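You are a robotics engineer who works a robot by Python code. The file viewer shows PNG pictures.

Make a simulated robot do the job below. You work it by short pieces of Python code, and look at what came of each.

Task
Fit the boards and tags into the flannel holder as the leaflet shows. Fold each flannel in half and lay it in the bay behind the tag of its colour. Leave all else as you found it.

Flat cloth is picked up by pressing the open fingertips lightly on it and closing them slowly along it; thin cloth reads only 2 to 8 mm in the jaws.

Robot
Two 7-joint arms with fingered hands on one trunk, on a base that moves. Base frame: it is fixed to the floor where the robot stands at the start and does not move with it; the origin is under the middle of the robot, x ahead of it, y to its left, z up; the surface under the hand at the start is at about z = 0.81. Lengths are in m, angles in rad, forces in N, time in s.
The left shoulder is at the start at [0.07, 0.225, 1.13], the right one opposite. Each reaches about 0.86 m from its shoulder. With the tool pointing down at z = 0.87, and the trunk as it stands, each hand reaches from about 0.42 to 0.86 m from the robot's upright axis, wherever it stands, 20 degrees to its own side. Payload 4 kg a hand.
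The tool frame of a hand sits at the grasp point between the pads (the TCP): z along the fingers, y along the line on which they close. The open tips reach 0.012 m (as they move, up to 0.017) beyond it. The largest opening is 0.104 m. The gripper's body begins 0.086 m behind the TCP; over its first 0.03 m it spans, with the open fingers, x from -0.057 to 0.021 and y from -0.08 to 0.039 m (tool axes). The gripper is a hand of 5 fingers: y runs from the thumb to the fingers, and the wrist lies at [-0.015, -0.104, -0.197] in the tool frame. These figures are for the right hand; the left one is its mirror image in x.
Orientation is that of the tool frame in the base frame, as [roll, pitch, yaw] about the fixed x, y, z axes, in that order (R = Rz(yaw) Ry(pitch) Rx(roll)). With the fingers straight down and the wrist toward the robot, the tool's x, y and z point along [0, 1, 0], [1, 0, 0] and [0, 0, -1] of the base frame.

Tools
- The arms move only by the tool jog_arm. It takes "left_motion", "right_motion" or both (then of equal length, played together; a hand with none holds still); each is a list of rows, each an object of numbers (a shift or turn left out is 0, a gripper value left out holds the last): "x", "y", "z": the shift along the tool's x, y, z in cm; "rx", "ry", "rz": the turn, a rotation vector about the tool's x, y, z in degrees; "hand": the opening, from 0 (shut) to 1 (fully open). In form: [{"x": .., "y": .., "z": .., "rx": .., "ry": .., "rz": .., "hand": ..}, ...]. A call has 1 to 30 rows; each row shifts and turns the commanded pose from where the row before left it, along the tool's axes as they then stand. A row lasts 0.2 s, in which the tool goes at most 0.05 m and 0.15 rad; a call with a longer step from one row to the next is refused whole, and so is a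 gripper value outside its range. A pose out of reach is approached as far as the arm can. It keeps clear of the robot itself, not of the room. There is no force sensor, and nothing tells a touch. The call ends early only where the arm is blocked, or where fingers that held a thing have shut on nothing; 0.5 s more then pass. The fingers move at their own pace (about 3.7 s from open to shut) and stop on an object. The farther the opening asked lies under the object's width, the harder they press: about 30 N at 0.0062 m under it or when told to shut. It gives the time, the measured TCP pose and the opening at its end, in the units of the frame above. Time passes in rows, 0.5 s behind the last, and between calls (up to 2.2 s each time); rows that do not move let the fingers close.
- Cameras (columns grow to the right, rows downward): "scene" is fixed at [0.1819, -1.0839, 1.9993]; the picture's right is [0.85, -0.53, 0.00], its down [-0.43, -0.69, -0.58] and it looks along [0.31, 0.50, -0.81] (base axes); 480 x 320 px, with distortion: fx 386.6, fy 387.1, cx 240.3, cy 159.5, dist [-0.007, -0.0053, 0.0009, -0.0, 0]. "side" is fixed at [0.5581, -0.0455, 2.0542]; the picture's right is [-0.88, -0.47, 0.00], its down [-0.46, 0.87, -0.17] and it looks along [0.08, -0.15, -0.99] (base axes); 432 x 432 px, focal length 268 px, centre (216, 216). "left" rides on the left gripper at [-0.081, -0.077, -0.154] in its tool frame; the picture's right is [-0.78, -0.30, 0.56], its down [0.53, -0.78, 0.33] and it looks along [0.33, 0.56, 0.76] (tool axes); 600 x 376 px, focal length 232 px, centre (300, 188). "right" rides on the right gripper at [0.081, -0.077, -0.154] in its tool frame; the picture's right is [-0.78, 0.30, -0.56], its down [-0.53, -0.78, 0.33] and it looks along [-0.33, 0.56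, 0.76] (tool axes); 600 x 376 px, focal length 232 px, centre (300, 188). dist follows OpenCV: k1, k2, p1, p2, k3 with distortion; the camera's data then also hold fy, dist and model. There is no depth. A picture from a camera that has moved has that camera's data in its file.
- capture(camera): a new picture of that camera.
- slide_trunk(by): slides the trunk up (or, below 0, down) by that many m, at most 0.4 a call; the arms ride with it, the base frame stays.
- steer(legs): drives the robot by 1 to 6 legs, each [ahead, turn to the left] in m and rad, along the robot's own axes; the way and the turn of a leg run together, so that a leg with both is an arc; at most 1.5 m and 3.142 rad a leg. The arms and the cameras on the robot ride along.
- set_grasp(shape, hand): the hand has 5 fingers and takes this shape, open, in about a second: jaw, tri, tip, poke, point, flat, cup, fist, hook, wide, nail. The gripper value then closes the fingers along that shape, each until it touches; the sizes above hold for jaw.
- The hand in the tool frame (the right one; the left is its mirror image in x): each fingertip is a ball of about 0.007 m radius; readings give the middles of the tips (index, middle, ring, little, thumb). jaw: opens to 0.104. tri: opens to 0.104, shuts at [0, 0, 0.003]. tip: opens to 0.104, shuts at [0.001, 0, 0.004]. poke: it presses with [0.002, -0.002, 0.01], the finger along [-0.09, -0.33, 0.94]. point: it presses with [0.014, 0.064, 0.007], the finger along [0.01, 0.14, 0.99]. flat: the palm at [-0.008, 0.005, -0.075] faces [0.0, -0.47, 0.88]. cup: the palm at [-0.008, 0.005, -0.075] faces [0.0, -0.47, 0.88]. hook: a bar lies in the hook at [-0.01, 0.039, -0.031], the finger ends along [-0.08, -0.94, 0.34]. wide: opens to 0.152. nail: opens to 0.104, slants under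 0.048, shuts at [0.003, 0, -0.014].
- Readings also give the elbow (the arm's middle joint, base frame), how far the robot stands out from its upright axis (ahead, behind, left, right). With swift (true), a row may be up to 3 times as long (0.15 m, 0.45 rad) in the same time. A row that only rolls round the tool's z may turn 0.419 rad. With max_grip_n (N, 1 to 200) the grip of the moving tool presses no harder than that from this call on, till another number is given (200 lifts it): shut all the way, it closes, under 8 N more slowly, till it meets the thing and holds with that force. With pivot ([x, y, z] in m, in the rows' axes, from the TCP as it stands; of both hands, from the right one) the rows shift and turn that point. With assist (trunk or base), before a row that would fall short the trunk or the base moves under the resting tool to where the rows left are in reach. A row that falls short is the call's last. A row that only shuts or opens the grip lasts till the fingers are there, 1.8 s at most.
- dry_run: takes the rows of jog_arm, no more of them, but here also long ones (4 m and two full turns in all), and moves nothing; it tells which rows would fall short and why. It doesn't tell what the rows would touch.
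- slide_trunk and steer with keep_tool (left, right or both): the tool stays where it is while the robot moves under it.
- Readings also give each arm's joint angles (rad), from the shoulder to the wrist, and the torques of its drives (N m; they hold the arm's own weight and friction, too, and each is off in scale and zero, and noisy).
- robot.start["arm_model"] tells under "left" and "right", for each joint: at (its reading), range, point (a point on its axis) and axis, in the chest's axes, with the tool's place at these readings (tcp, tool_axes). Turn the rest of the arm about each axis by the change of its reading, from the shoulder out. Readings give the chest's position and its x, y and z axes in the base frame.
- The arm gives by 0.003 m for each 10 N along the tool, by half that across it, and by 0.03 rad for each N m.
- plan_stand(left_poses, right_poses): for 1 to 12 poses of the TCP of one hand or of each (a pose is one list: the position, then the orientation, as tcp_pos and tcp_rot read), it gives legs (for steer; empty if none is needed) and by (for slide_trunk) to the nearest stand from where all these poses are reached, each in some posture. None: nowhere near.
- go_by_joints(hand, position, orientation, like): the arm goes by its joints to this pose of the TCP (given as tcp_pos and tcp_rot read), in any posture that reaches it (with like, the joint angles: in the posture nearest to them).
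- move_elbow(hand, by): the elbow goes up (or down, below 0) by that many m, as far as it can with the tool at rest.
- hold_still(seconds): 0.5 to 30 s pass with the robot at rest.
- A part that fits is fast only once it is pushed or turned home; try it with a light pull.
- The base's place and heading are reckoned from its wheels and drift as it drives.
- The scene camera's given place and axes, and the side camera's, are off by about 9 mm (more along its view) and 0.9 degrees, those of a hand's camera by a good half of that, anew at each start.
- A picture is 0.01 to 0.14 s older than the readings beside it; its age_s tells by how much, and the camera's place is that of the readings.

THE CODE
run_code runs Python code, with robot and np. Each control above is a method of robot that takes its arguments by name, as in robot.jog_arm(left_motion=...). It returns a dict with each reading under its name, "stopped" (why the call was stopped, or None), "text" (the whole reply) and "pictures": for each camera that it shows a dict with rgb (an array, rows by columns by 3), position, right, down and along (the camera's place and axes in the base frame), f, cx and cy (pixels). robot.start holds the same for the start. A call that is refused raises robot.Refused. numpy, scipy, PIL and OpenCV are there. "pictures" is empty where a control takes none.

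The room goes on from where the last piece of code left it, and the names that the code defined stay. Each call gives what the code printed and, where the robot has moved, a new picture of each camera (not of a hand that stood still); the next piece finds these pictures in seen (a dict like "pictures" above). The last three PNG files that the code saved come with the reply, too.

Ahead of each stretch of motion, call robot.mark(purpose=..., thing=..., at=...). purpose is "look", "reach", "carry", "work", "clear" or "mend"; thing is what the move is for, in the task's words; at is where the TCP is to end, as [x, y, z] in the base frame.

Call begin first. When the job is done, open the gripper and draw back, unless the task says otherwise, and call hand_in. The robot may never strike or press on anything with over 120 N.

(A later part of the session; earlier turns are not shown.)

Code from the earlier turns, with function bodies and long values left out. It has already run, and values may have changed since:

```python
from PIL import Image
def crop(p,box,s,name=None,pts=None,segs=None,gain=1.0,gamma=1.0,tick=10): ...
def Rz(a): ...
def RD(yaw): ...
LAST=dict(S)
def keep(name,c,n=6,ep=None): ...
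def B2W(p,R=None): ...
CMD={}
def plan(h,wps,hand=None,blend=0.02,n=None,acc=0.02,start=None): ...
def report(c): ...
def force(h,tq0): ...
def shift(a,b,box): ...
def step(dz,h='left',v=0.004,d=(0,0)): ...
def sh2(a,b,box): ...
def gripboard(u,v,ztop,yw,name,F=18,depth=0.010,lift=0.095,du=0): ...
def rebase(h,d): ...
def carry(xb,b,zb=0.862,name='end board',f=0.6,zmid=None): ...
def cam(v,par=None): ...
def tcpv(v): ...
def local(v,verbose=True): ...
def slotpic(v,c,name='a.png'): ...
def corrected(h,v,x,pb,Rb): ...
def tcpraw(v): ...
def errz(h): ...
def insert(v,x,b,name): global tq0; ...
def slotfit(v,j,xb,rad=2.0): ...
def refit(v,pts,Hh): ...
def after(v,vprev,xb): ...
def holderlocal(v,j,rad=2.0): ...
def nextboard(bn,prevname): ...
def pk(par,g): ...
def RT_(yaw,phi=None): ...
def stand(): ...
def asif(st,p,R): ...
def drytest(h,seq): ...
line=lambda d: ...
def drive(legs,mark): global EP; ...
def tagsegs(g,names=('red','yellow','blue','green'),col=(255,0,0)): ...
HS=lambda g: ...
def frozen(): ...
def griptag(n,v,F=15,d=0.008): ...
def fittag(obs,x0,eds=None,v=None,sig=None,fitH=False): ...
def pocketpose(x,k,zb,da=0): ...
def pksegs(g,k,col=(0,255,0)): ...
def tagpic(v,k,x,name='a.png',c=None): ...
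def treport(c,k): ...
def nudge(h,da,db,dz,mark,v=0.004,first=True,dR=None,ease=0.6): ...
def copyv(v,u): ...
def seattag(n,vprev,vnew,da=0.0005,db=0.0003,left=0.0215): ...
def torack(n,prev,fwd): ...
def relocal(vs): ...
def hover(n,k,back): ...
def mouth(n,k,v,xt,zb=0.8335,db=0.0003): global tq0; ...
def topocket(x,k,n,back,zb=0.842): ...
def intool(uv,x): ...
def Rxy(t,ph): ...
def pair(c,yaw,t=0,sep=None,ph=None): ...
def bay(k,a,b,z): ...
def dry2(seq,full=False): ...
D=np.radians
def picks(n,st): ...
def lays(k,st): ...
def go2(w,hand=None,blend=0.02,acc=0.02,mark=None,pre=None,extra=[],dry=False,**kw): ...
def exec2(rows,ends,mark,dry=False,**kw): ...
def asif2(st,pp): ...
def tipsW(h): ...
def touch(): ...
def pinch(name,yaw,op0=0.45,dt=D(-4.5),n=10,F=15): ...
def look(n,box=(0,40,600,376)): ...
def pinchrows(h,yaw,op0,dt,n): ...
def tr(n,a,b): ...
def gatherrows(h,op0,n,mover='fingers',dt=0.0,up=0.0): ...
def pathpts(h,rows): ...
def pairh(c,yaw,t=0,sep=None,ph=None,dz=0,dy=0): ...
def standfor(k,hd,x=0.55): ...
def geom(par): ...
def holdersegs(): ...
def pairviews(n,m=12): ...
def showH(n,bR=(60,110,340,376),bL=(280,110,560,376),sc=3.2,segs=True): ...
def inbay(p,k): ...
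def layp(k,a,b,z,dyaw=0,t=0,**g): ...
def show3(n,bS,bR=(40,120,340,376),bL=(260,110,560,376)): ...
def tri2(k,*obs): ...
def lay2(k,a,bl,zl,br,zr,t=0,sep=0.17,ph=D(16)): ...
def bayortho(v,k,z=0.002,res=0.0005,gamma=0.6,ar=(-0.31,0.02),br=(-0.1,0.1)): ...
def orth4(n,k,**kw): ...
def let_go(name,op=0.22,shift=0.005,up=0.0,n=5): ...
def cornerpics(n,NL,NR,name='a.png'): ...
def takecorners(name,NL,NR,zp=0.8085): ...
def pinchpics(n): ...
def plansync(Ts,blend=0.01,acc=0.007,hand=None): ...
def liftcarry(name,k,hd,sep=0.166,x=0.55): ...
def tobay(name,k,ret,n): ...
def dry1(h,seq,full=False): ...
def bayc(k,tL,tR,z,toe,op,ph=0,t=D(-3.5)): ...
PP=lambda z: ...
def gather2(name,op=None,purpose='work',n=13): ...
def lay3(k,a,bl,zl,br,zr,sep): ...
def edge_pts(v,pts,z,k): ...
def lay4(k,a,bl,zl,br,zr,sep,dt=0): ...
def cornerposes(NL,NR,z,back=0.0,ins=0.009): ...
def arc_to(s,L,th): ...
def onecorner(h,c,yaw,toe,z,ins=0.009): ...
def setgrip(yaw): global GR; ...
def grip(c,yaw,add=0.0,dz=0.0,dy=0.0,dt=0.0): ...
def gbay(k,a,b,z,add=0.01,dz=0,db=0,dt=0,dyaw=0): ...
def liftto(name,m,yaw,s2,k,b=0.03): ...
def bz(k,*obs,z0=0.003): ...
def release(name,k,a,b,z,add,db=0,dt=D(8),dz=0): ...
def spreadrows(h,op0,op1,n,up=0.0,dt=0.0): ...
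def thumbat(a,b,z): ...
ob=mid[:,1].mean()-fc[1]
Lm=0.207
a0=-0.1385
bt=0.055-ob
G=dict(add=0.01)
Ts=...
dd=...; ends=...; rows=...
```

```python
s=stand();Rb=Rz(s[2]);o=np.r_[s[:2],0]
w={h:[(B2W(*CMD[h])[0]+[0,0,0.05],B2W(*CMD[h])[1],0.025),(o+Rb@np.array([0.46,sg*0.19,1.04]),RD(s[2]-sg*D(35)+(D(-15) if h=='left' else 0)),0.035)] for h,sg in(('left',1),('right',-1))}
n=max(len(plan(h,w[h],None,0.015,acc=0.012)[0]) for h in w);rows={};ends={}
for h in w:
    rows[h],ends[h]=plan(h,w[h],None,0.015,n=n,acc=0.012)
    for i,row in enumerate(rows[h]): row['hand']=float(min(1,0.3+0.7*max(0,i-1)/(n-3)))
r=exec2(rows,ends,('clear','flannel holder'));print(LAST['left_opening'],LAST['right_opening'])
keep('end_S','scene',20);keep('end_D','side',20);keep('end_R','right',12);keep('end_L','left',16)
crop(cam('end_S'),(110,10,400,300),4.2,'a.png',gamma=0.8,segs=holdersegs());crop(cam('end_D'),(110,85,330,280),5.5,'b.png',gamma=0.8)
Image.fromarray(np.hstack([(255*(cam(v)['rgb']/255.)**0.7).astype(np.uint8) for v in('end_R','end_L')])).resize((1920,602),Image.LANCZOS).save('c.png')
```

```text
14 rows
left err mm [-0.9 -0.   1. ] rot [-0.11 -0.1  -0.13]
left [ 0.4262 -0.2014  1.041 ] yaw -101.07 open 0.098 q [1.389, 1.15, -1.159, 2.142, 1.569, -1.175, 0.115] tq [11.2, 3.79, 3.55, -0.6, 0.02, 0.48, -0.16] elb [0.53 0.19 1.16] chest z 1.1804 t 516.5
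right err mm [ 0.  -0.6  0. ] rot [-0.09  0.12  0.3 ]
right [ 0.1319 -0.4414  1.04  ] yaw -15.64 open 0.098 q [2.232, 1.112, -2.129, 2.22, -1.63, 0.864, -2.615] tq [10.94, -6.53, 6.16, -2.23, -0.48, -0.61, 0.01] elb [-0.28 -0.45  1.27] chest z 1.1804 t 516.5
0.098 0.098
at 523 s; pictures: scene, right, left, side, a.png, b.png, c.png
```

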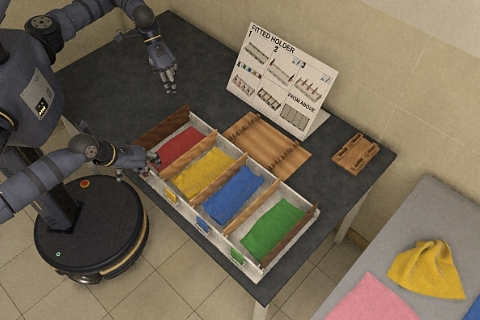

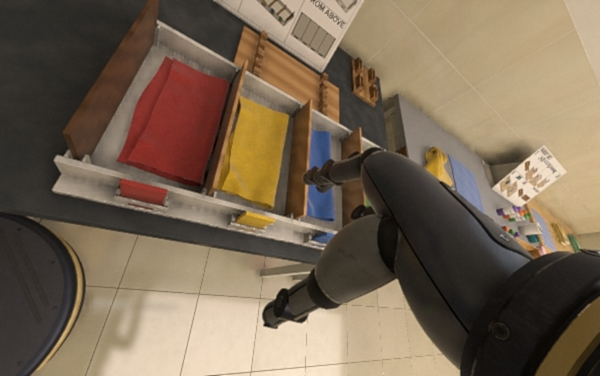

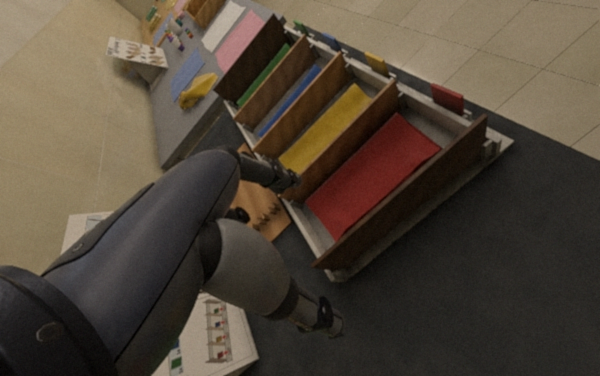

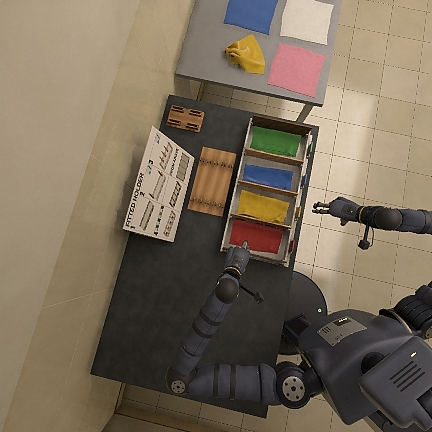

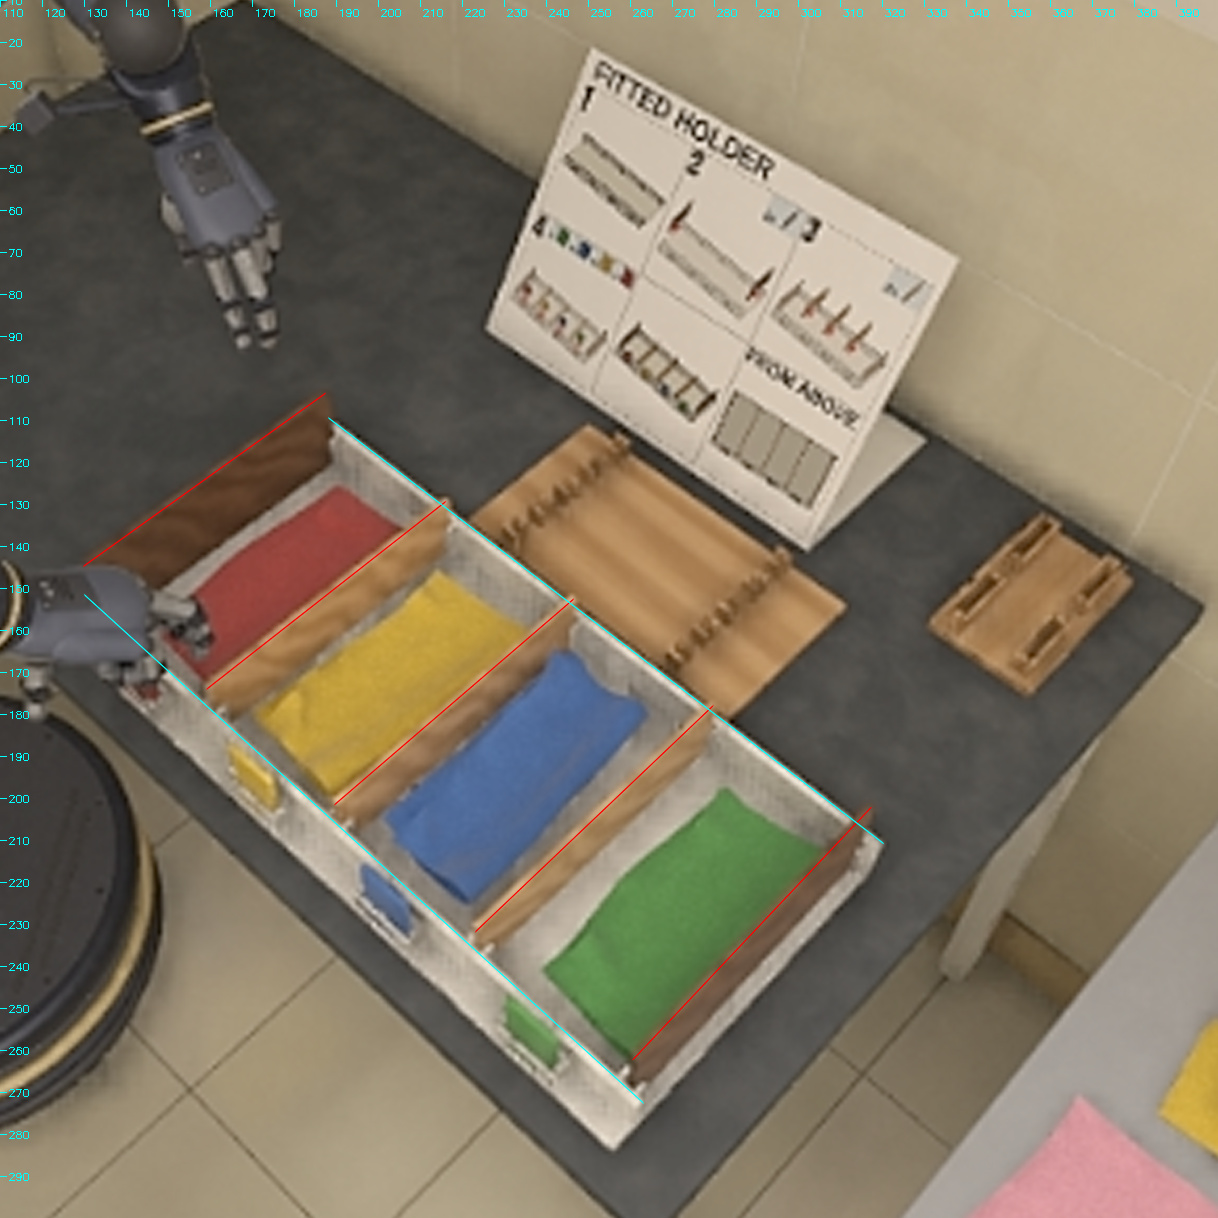

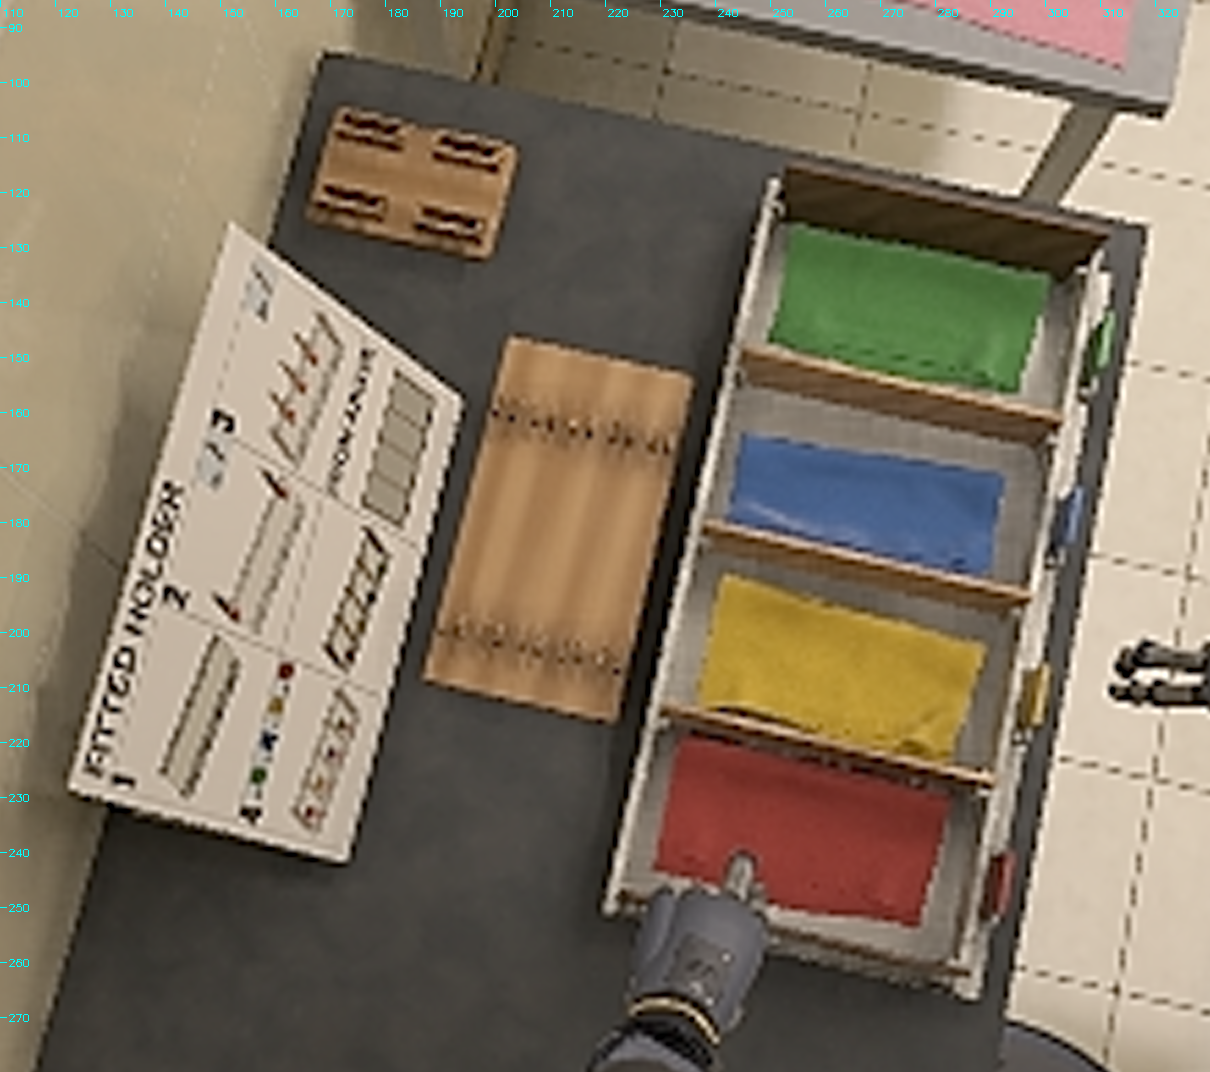

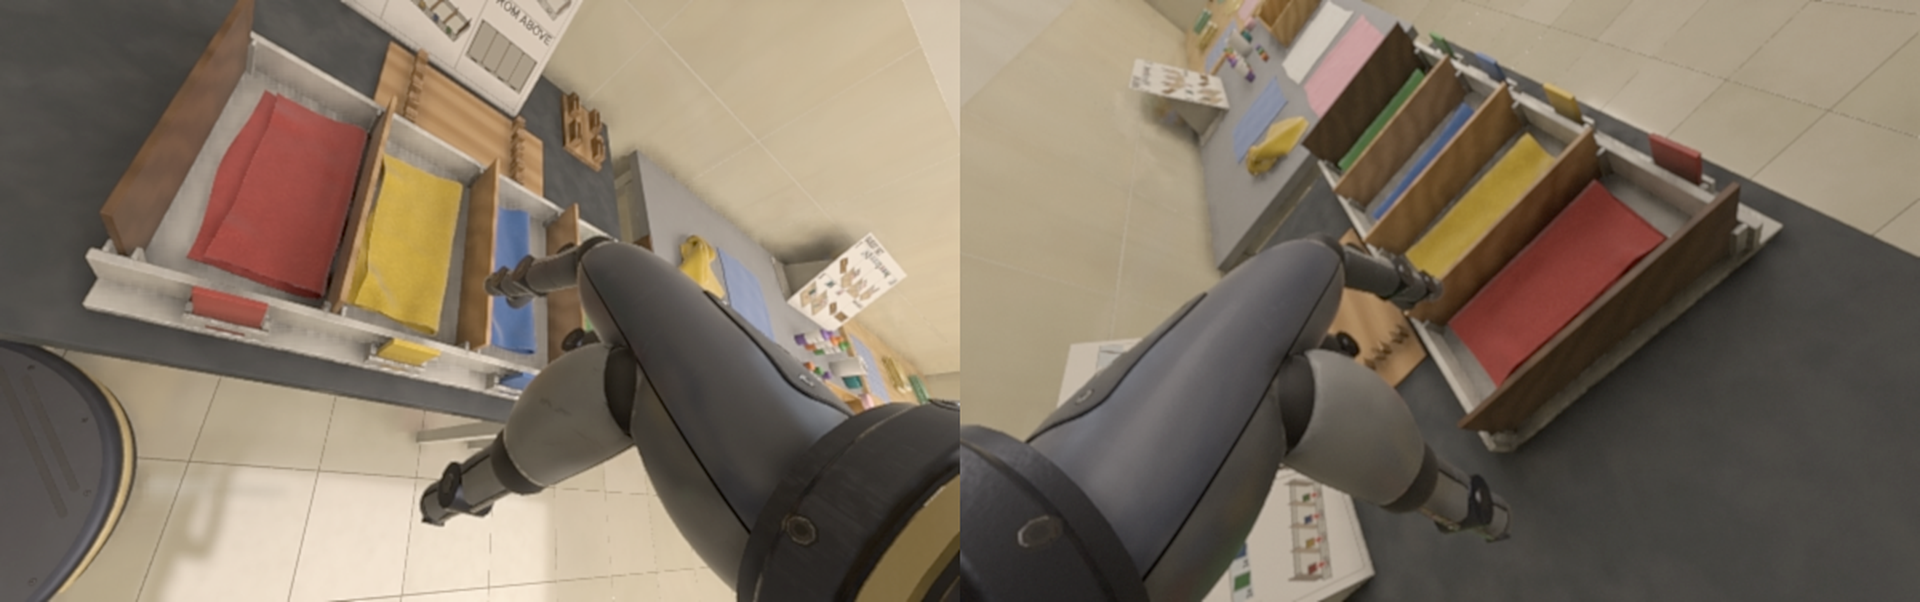

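Request:
hand_in()

```text
Handed in.
```

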